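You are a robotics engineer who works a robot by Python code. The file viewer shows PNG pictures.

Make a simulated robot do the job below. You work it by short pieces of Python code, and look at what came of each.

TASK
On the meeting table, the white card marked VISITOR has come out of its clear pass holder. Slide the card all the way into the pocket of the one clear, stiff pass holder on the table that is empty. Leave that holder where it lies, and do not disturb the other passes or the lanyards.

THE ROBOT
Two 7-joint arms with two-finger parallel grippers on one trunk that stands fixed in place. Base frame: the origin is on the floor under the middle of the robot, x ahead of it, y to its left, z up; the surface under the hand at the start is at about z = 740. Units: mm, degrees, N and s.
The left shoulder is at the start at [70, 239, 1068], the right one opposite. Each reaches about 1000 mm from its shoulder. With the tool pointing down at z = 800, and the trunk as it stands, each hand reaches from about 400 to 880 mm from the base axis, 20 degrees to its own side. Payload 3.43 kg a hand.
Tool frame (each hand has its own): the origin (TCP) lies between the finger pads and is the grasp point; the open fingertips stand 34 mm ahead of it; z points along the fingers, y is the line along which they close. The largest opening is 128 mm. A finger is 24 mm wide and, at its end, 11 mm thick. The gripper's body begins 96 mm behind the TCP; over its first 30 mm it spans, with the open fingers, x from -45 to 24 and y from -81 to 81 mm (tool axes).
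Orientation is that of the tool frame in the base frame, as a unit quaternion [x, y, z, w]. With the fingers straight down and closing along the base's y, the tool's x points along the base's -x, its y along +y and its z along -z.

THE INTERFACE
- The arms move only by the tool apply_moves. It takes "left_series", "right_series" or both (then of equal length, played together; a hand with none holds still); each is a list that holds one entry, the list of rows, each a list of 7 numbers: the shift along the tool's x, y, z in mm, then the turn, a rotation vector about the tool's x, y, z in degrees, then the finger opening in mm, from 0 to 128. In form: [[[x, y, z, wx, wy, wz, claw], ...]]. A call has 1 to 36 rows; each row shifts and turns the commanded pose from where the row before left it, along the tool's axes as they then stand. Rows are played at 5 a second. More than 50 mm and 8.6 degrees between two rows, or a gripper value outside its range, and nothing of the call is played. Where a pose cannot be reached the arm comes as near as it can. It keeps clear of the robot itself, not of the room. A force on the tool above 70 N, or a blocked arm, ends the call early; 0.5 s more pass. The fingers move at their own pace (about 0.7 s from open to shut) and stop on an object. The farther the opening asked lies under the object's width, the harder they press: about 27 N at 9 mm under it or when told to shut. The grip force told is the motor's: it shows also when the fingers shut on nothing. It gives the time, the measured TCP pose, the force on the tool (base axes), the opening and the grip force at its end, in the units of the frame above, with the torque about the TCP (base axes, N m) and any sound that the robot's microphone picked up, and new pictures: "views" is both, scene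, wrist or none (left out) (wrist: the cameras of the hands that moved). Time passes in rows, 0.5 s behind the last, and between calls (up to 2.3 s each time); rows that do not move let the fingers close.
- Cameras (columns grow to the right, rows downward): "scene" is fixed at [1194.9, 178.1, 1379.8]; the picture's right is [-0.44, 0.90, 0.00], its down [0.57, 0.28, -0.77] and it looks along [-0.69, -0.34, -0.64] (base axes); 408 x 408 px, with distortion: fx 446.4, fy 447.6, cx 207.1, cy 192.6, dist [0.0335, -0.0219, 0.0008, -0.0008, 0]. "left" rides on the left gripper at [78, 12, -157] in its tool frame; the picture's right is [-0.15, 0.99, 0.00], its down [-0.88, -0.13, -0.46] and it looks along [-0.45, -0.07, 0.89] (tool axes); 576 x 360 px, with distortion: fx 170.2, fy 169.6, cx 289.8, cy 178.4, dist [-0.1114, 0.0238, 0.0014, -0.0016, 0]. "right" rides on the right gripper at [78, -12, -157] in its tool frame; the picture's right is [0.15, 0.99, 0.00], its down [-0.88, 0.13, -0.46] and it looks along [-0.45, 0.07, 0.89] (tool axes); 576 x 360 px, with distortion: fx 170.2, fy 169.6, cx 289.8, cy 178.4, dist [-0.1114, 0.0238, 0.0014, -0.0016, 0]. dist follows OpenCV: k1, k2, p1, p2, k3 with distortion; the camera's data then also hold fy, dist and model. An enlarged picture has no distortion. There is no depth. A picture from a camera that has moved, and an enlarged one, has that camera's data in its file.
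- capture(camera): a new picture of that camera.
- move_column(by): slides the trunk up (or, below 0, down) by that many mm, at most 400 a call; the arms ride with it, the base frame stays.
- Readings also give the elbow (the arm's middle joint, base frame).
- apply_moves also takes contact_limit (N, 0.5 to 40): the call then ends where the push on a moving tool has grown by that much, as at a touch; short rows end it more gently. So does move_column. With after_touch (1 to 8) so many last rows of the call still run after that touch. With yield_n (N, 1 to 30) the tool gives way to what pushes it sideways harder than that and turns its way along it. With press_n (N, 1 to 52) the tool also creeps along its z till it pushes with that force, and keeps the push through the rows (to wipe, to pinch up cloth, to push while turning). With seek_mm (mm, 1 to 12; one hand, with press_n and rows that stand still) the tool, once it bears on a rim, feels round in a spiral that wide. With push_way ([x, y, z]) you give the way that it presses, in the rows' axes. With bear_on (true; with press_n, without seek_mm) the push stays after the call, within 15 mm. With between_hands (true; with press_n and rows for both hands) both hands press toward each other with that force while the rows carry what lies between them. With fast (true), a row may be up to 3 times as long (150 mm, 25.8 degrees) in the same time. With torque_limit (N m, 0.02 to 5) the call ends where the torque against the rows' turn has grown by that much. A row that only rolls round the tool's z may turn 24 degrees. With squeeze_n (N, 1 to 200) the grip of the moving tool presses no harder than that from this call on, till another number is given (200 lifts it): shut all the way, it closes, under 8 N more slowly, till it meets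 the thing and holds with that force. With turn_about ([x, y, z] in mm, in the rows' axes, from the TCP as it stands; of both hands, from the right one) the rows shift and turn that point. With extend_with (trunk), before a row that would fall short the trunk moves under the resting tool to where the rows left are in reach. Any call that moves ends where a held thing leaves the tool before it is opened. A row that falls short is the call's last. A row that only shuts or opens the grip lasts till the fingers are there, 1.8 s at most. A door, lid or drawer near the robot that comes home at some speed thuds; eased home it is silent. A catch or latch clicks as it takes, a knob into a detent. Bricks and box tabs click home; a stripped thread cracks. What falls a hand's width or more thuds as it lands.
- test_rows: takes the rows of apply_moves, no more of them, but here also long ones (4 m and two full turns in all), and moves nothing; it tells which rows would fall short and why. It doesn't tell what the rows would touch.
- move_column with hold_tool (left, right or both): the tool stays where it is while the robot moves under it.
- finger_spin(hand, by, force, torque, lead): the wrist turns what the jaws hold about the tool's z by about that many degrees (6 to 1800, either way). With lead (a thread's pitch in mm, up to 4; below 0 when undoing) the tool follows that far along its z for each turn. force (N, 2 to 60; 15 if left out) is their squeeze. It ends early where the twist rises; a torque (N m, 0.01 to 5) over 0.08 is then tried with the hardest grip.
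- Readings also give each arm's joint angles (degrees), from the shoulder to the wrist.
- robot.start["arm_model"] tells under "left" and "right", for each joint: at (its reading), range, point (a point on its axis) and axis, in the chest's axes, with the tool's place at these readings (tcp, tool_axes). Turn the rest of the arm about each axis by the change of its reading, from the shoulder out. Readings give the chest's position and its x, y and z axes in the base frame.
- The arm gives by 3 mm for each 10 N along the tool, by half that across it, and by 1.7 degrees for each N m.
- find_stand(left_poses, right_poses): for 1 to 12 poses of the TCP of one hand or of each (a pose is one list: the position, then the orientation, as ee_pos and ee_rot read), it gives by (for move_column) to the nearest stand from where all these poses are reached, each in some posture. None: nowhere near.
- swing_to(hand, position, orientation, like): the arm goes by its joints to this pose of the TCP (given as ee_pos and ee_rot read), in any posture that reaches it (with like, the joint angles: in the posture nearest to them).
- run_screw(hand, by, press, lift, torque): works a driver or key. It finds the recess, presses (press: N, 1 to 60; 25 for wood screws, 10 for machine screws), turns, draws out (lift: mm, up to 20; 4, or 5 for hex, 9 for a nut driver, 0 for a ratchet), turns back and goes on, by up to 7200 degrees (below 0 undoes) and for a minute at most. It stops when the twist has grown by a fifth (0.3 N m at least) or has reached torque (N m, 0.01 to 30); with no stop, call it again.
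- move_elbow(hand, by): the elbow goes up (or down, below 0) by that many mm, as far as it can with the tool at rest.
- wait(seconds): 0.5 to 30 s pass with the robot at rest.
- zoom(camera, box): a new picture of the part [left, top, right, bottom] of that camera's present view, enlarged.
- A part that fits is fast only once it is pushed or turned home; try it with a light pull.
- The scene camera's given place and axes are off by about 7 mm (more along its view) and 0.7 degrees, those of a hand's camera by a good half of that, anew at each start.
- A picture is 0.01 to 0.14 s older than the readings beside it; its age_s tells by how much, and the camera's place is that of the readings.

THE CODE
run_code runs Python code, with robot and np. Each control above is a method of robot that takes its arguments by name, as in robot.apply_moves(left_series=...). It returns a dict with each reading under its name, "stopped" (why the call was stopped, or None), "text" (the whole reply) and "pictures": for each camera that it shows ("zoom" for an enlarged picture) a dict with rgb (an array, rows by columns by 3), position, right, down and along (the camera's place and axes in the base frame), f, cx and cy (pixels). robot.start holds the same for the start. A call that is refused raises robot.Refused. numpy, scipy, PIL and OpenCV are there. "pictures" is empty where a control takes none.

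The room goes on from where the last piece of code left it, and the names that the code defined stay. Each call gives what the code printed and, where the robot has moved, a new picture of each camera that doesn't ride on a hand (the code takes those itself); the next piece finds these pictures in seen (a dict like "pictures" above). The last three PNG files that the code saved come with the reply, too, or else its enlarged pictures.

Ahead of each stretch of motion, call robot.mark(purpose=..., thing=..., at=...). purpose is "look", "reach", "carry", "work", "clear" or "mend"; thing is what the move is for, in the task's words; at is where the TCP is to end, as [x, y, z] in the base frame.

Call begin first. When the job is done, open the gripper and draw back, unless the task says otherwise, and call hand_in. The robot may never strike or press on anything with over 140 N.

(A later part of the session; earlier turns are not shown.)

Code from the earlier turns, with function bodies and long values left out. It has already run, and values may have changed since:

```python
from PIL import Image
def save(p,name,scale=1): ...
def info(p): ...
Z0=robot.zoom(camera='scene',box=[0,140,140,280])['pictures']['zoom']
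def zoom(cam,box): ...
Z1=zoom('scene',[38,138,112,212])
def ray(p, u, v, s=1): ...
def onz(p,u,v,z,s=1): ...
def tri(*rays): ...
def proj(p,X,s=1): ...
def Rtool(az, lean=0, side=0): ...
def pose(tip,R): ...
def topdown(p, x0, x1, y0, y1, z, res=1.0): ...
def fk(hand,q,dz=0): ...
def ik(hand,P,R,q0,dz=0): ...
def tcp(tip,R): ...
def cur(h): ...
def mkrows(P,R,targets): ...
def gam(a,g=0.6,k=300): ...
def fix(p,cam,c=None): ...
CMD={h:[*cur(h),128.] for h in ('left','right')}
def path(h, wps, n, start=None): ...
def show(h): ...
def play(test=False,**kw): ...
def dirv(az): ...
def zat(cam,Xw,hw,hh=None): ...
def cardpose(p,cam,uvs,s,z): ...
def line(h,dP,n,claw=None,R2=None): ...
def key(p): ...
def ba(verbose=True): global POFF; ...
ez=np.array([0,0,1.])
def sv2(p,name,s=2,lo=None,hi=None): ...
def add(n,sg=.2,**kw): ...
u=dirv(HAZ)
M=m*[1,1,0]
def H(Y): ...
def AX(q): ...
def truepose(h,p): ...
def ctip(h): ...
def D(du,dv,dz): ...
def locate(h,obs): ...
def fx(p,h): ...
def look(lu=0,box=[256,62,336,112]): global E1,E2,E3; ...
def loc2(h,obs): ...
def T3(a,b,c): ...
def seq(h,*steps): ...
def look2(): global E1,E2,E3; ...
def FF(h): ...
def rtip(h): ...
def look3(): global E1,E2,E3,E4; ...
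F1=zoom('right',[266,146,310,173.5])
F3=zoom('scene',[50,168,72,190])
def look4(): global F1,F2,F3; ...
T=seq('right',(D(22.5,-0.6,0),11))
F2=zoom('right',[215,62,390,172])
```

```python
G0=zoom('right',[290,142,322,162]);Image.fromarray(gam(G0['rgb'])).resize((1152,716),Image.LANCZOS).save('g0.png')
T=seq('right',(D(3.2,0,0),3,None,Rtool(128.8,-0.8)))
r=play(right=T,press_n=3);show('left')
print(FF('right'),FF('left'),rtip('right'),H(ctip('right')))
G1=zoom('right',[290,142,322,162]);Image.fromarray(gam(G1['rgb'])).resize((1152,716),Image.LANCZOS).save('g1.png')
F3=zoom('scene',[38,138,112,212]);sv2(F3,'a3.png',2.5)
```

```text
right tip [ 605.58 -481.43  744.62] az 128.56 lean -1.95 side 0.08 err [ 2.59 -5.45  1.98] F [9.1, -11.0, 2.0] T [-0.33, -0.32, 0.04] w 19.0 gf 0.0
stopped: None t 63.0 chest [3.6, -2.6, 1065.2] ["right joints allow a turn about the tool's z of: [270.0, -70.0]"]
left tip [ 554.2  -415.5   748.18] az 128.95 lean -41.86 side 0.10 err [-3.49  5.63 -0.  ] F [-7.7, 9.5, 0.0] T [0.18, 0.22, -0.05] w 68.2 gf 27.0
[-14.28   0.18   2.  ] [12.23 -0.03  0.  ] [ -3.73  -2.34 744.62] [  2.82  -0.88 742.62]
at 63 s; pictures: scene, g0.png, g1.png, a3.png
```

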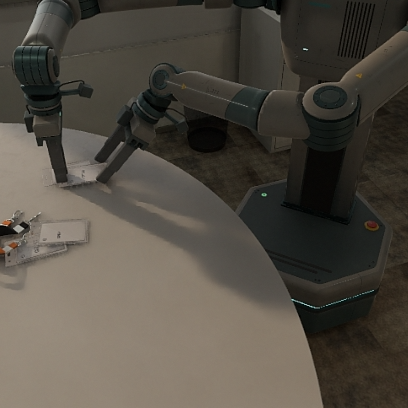

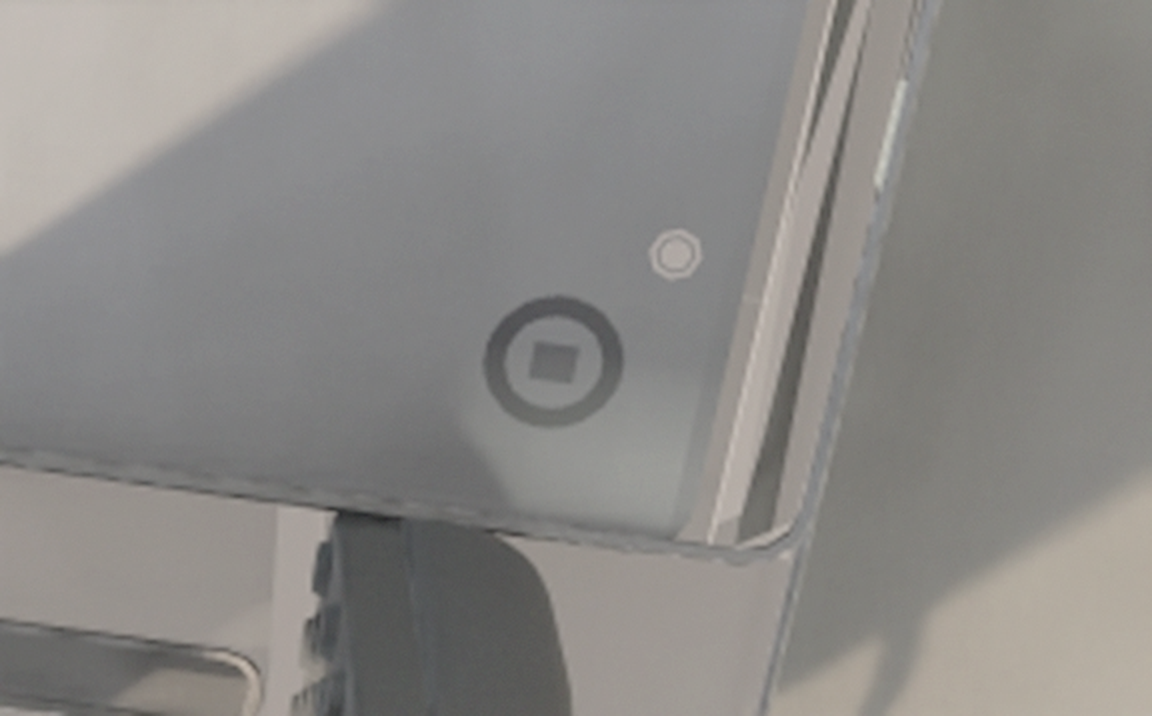

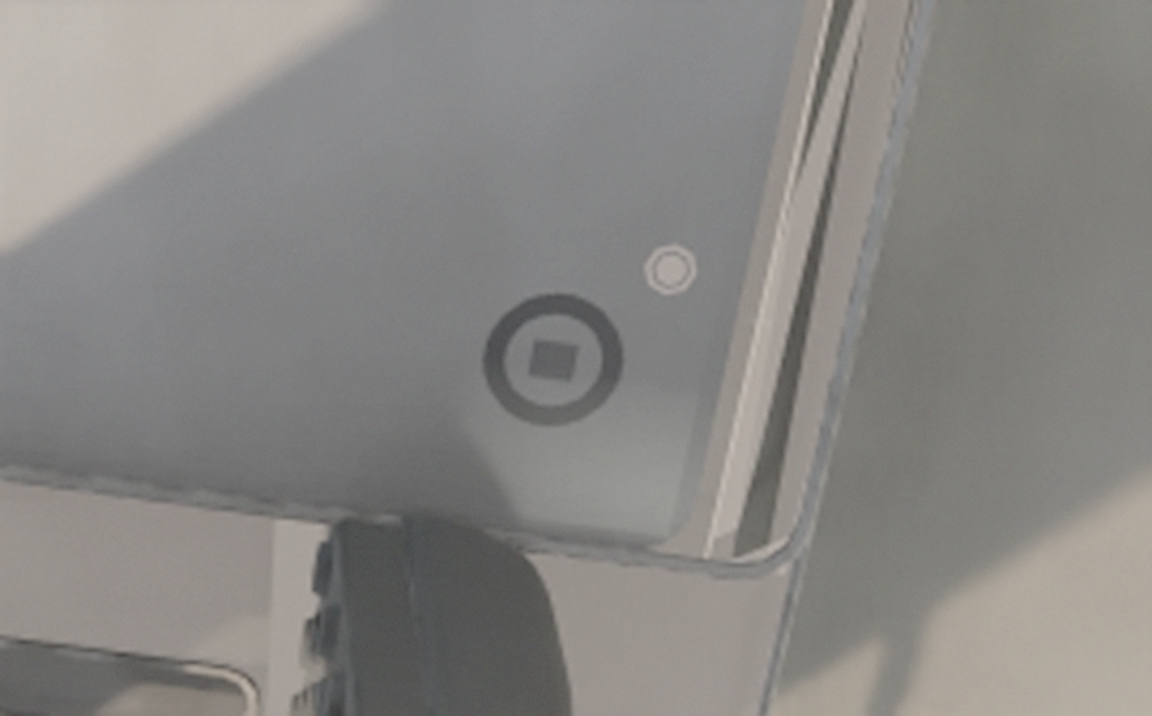

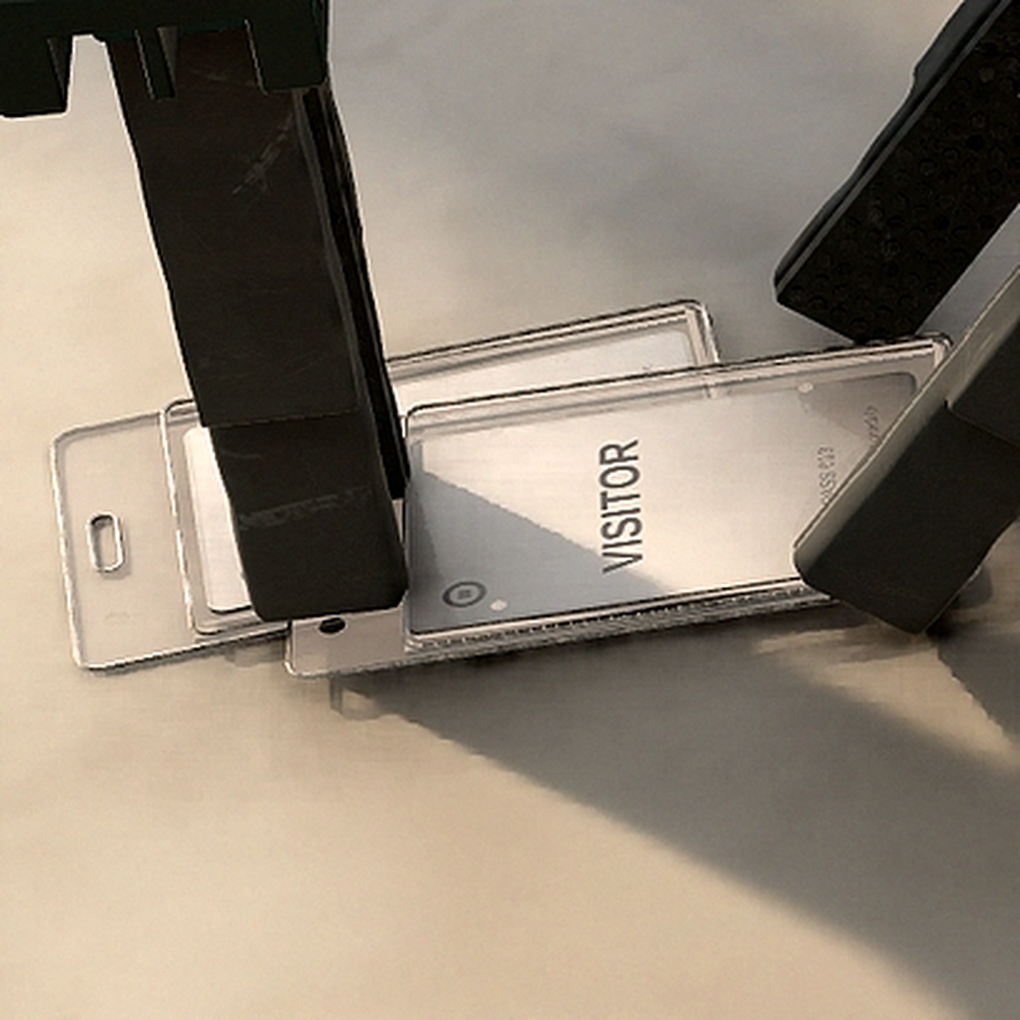

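```python
robot.mark(purpose='clear',thing='pass holder with the VISITOR card',at=[float(v) for v in M-40*u+860*ez])
T=seq('right',(D(-9.5,0.3,0),5))
r=play(right=T,press_n=4);show('left')
print(FF('right'),FF('left'),rtip('right'),H(ctip('right')))
t0=ctip('right')
T=path('right',[(t0+D(-2,0,8),Rtool(128.8,-1),24),(t0+D(-35,0,85),Rtool(128.8,0),60)],6)
r=play(right=T)
F1=zat('right',M+35*u+745*ez,75);sv2(F1,'a1.png')
F2=zat('left',M+60*u+745*ez,56);sv2(F2,'a2.png')
F3=zoom('scene',[38,138,112,212]);sv2(F3,'a3.png',2.5)
```

```text
right tip [ 609.01 -484.6   743.2 ] az 128.82 lean -0.72 side -0.09 err [ 0.2  -2.04  0.58] F [0.2, 1.5, 3.2] T [0.08, 0.02, 0.03] w 19.0 gf 0.0
stopped: None t 64.4 chest [3.5, -2.4, 1065.2] ["right joints allow a turn about the tool's z of: [270.0, -70.0]"]
left tip [ 556.66 -418.05  747.58] az 128.78 lean -42.37 side -0.02 err [-1.19  3.23 -0.8 ] F [0.8, 0.5, -0.8] T [0.07, 0.1, -0.03] w 68.2 gf 26.6
[1.04 1.1  3.2 ] [-0.11  0.94 -0.8 ] [ -8.35  -1.65 743.2 ] [ -6.68  -0.58 742.62]
right tip [ 632.86 -512.73  827.8 ] az 128.82 lean -0.10 side -0.05 err [ 2.04 -2.82  0.18] F [-1.0, -0.6, 0.4] T [0.0, 0.02, 0.03] w 59.7 gf 0.0
stopped: None t 66.0 chest [3.9, -2.7, 1065.2] ["right joints allow a turn about the tool's z of: [280.0, -60.0]"]
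at 66 s; pictures: scene, a1.png, a2.png, a3.png
```

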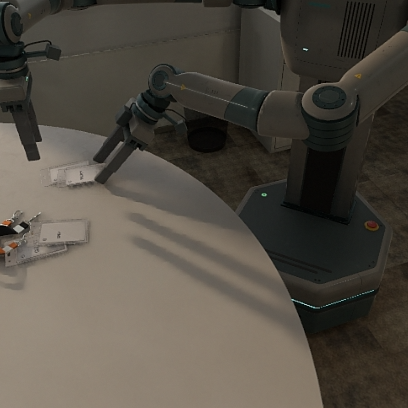

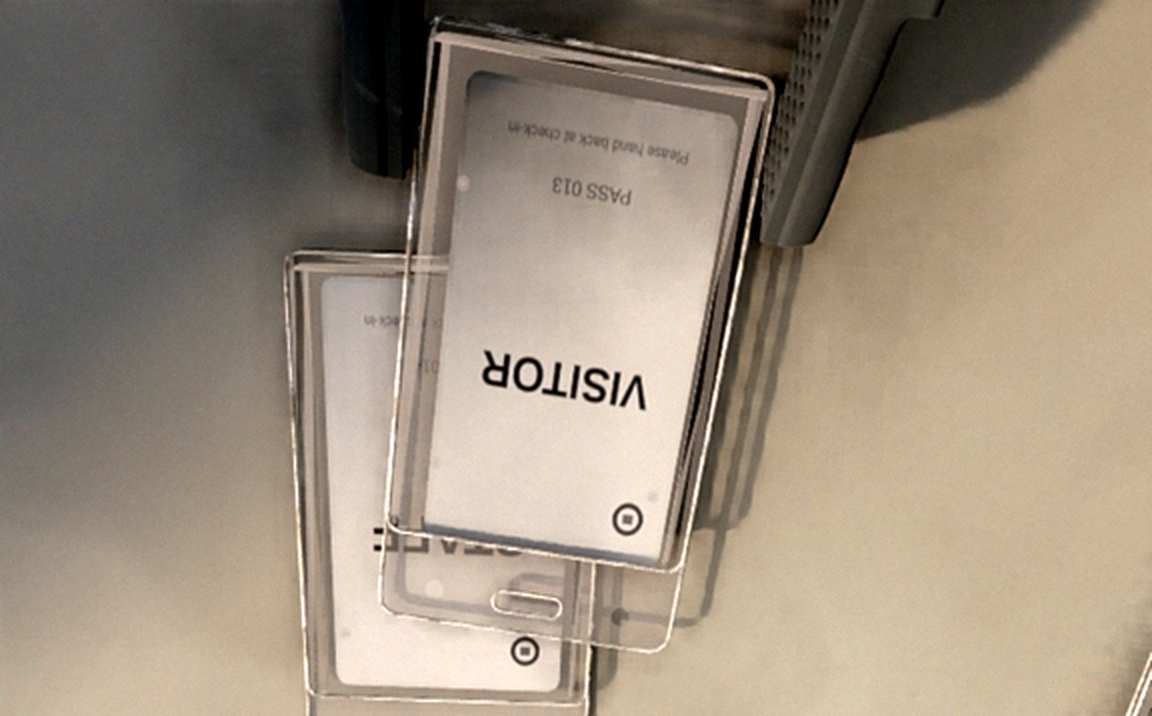

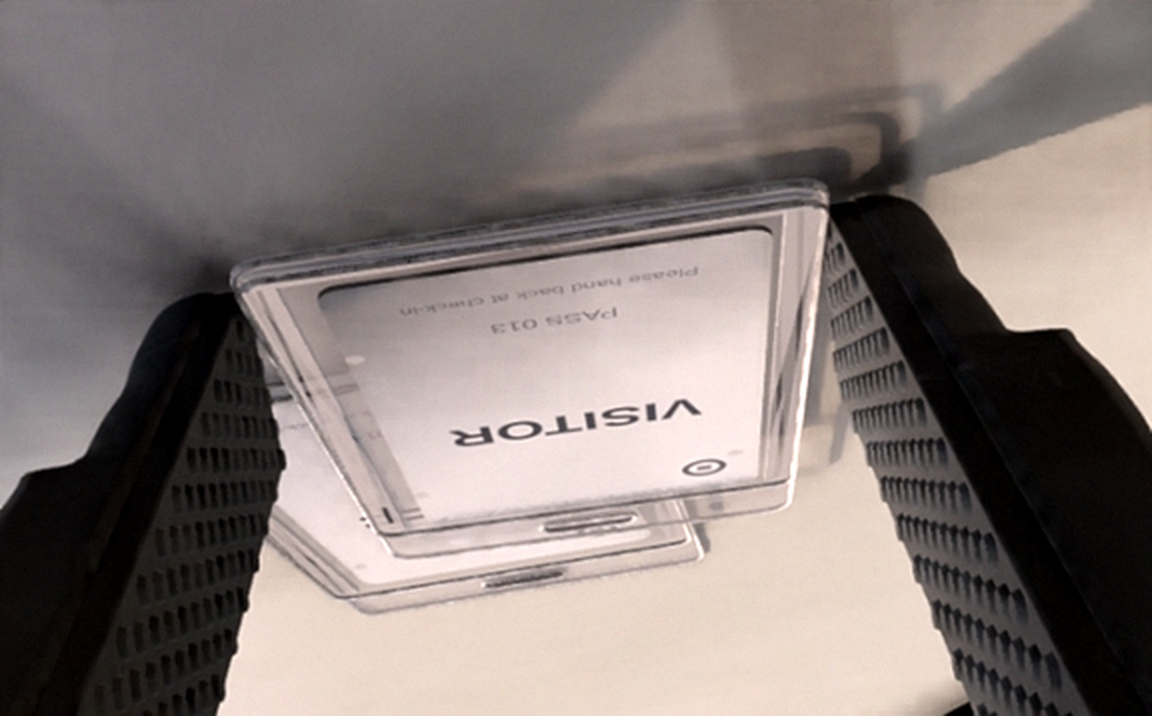

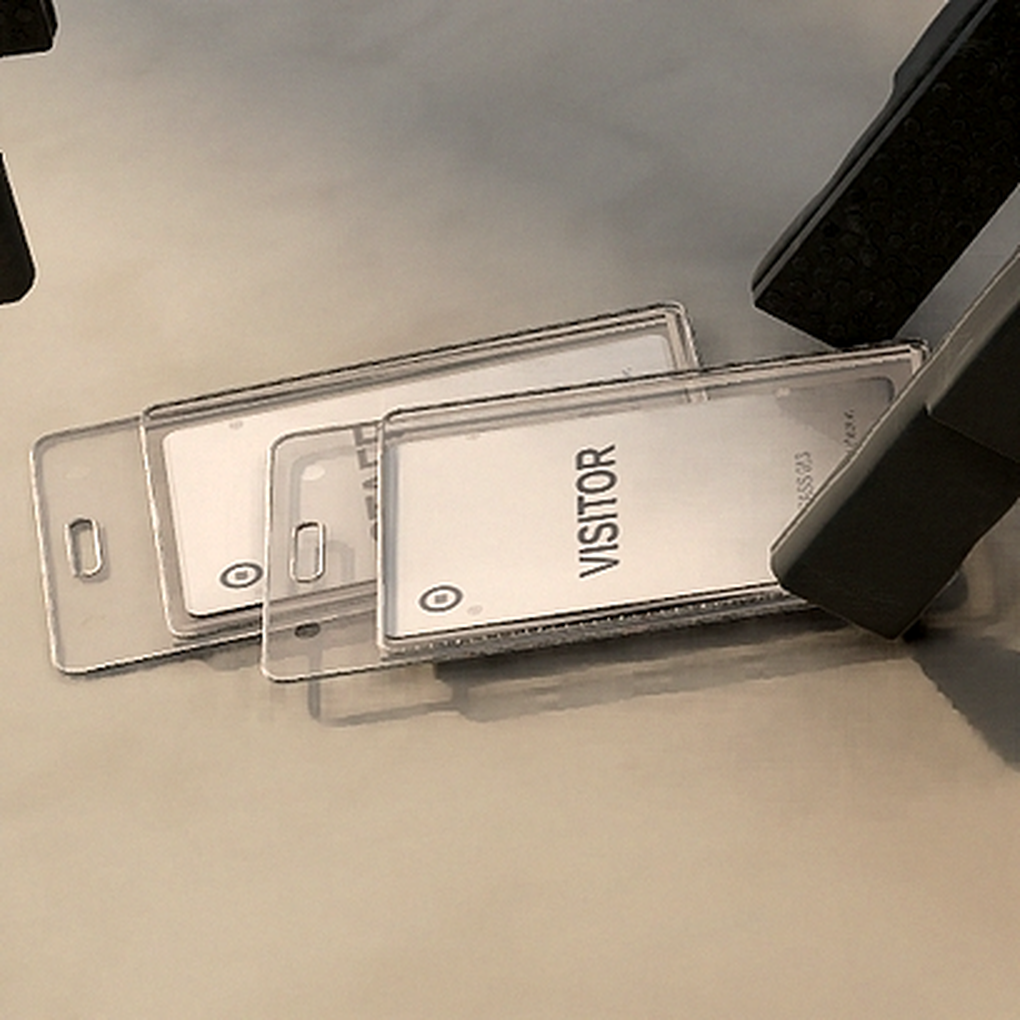

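```python
t0=ctip('left')
T=[(CMD['left'][0],CMD['left'][1],86)]*2
T+=path('left',[(t0+D(8,0,14),Rtool(128.7,-43),90),(t0+D(85,10,110),Rtool(128.7,-38),100)],8,start=T[-1])
play(test=True,left=T)
robot.mark(purpose='clear',thing='pass holder with the VISITOR card',at=[float(v) for v in T[-1][0]])
r=play(left=T)
F1=zat('right',M+30*u+745*ez,85);sv2(F1,'a1.png')
F3=zoom('scene',[38,138,112,212]);F4=zoom('scene',[0,140,140,280])
Image.fromarray(np.vstack([np.hstack([gam(Z1['rgb']),gam(F3['rgb'])]),np.hstack([gam(Z0['rgb']),gam(F4['rgb'])])])).resize((1224,1224),Image.LANCZOS).save('a2.png')
F5=zat('right',M+4*u+745*ez,30);sv2(F5,'a3.png')
```

```text
every row is in reach {'left_series': (np.float64(22.8), np.float64(0.9))}
left tip [ 510.96 -345.46  861.13] az 128.66 lean -37.80 side -0.24 err [-1.55  3.43  2.57] F [0.9, -0.6, -0.1] T [-0.01, -0.04, 0.01] w 98.7 gf 0.1
stopped: None t 68.8 chest [4.2, -2.4, 1065.4] ["left joints allow a turn about the tool's z of: [240.0, -110.0]"]
at 69 s; pictures: scene, a1.png, a2.png, a3.png
```

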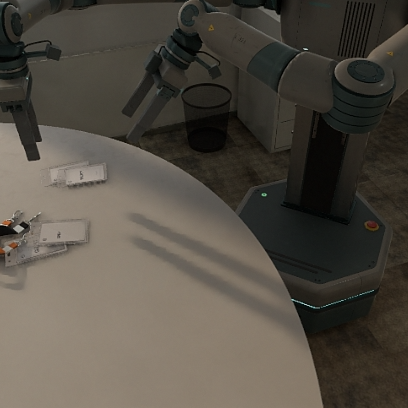

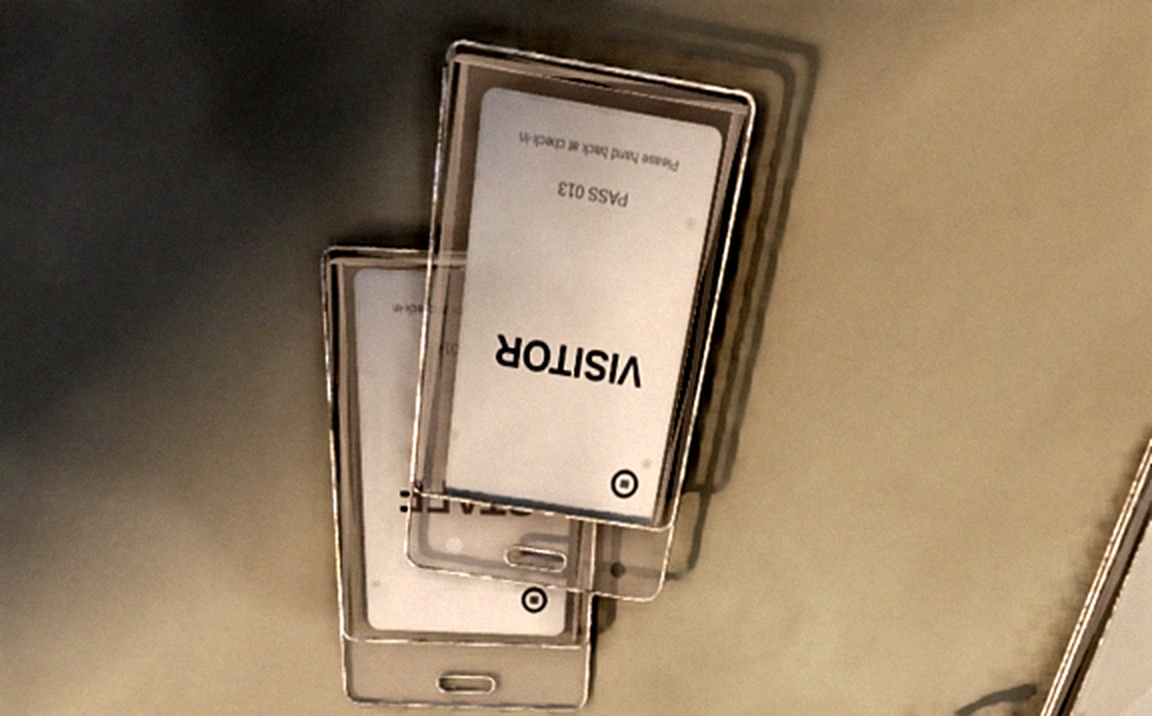

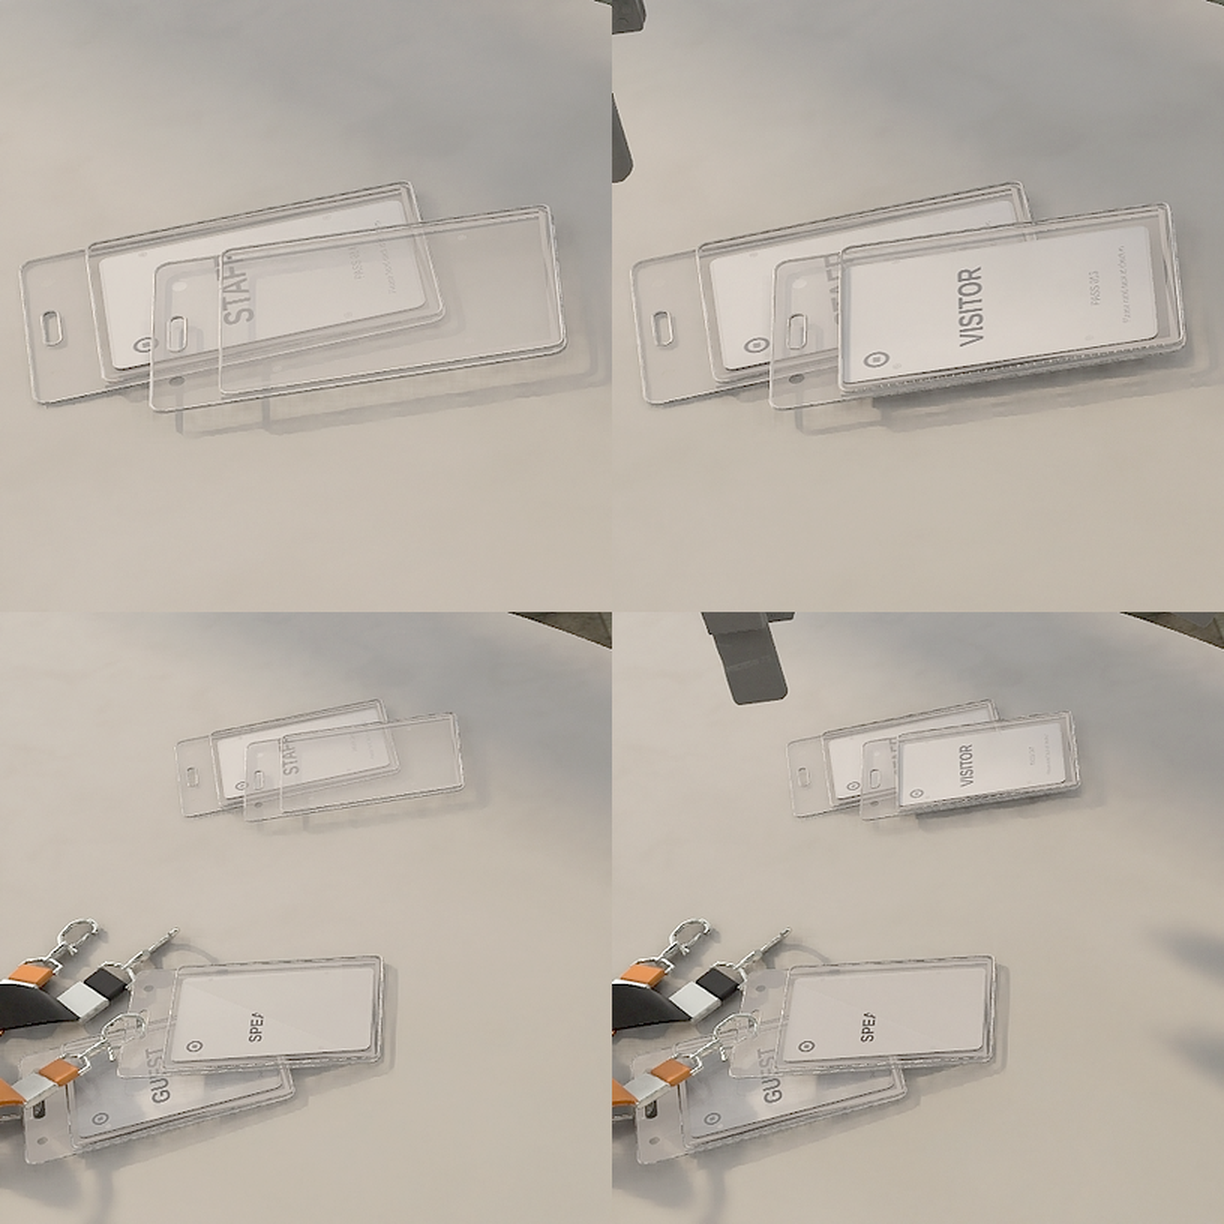

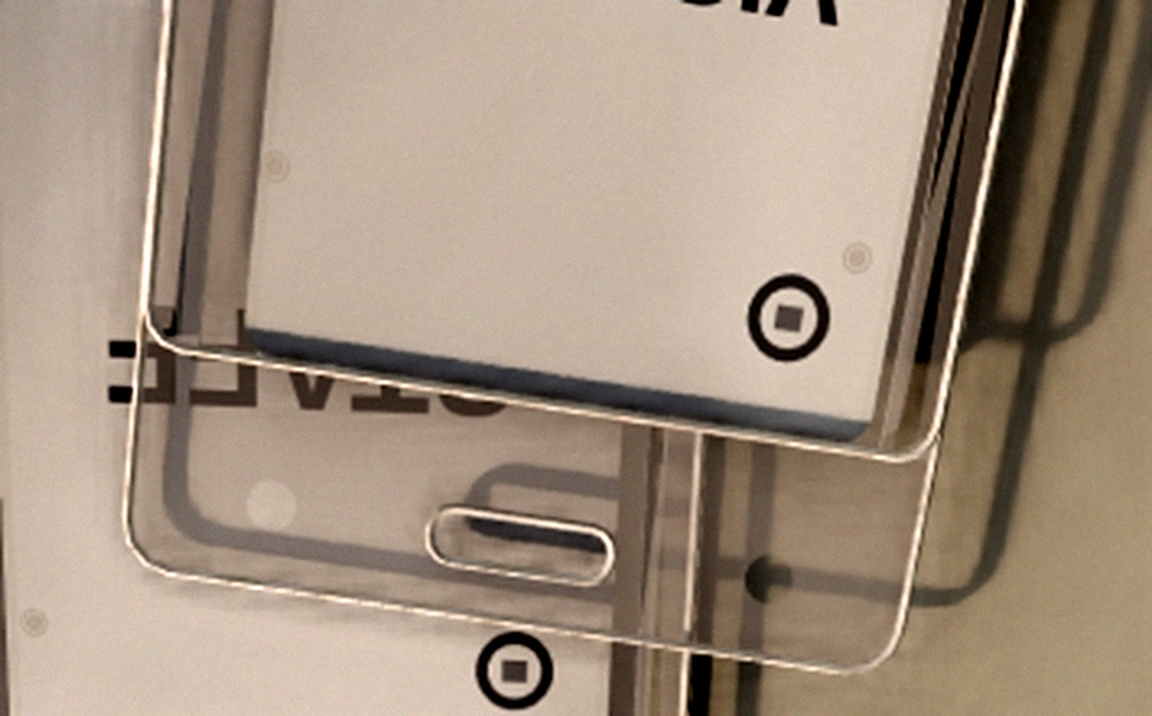

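Request:
hand_in()

```text
Handed in.
```

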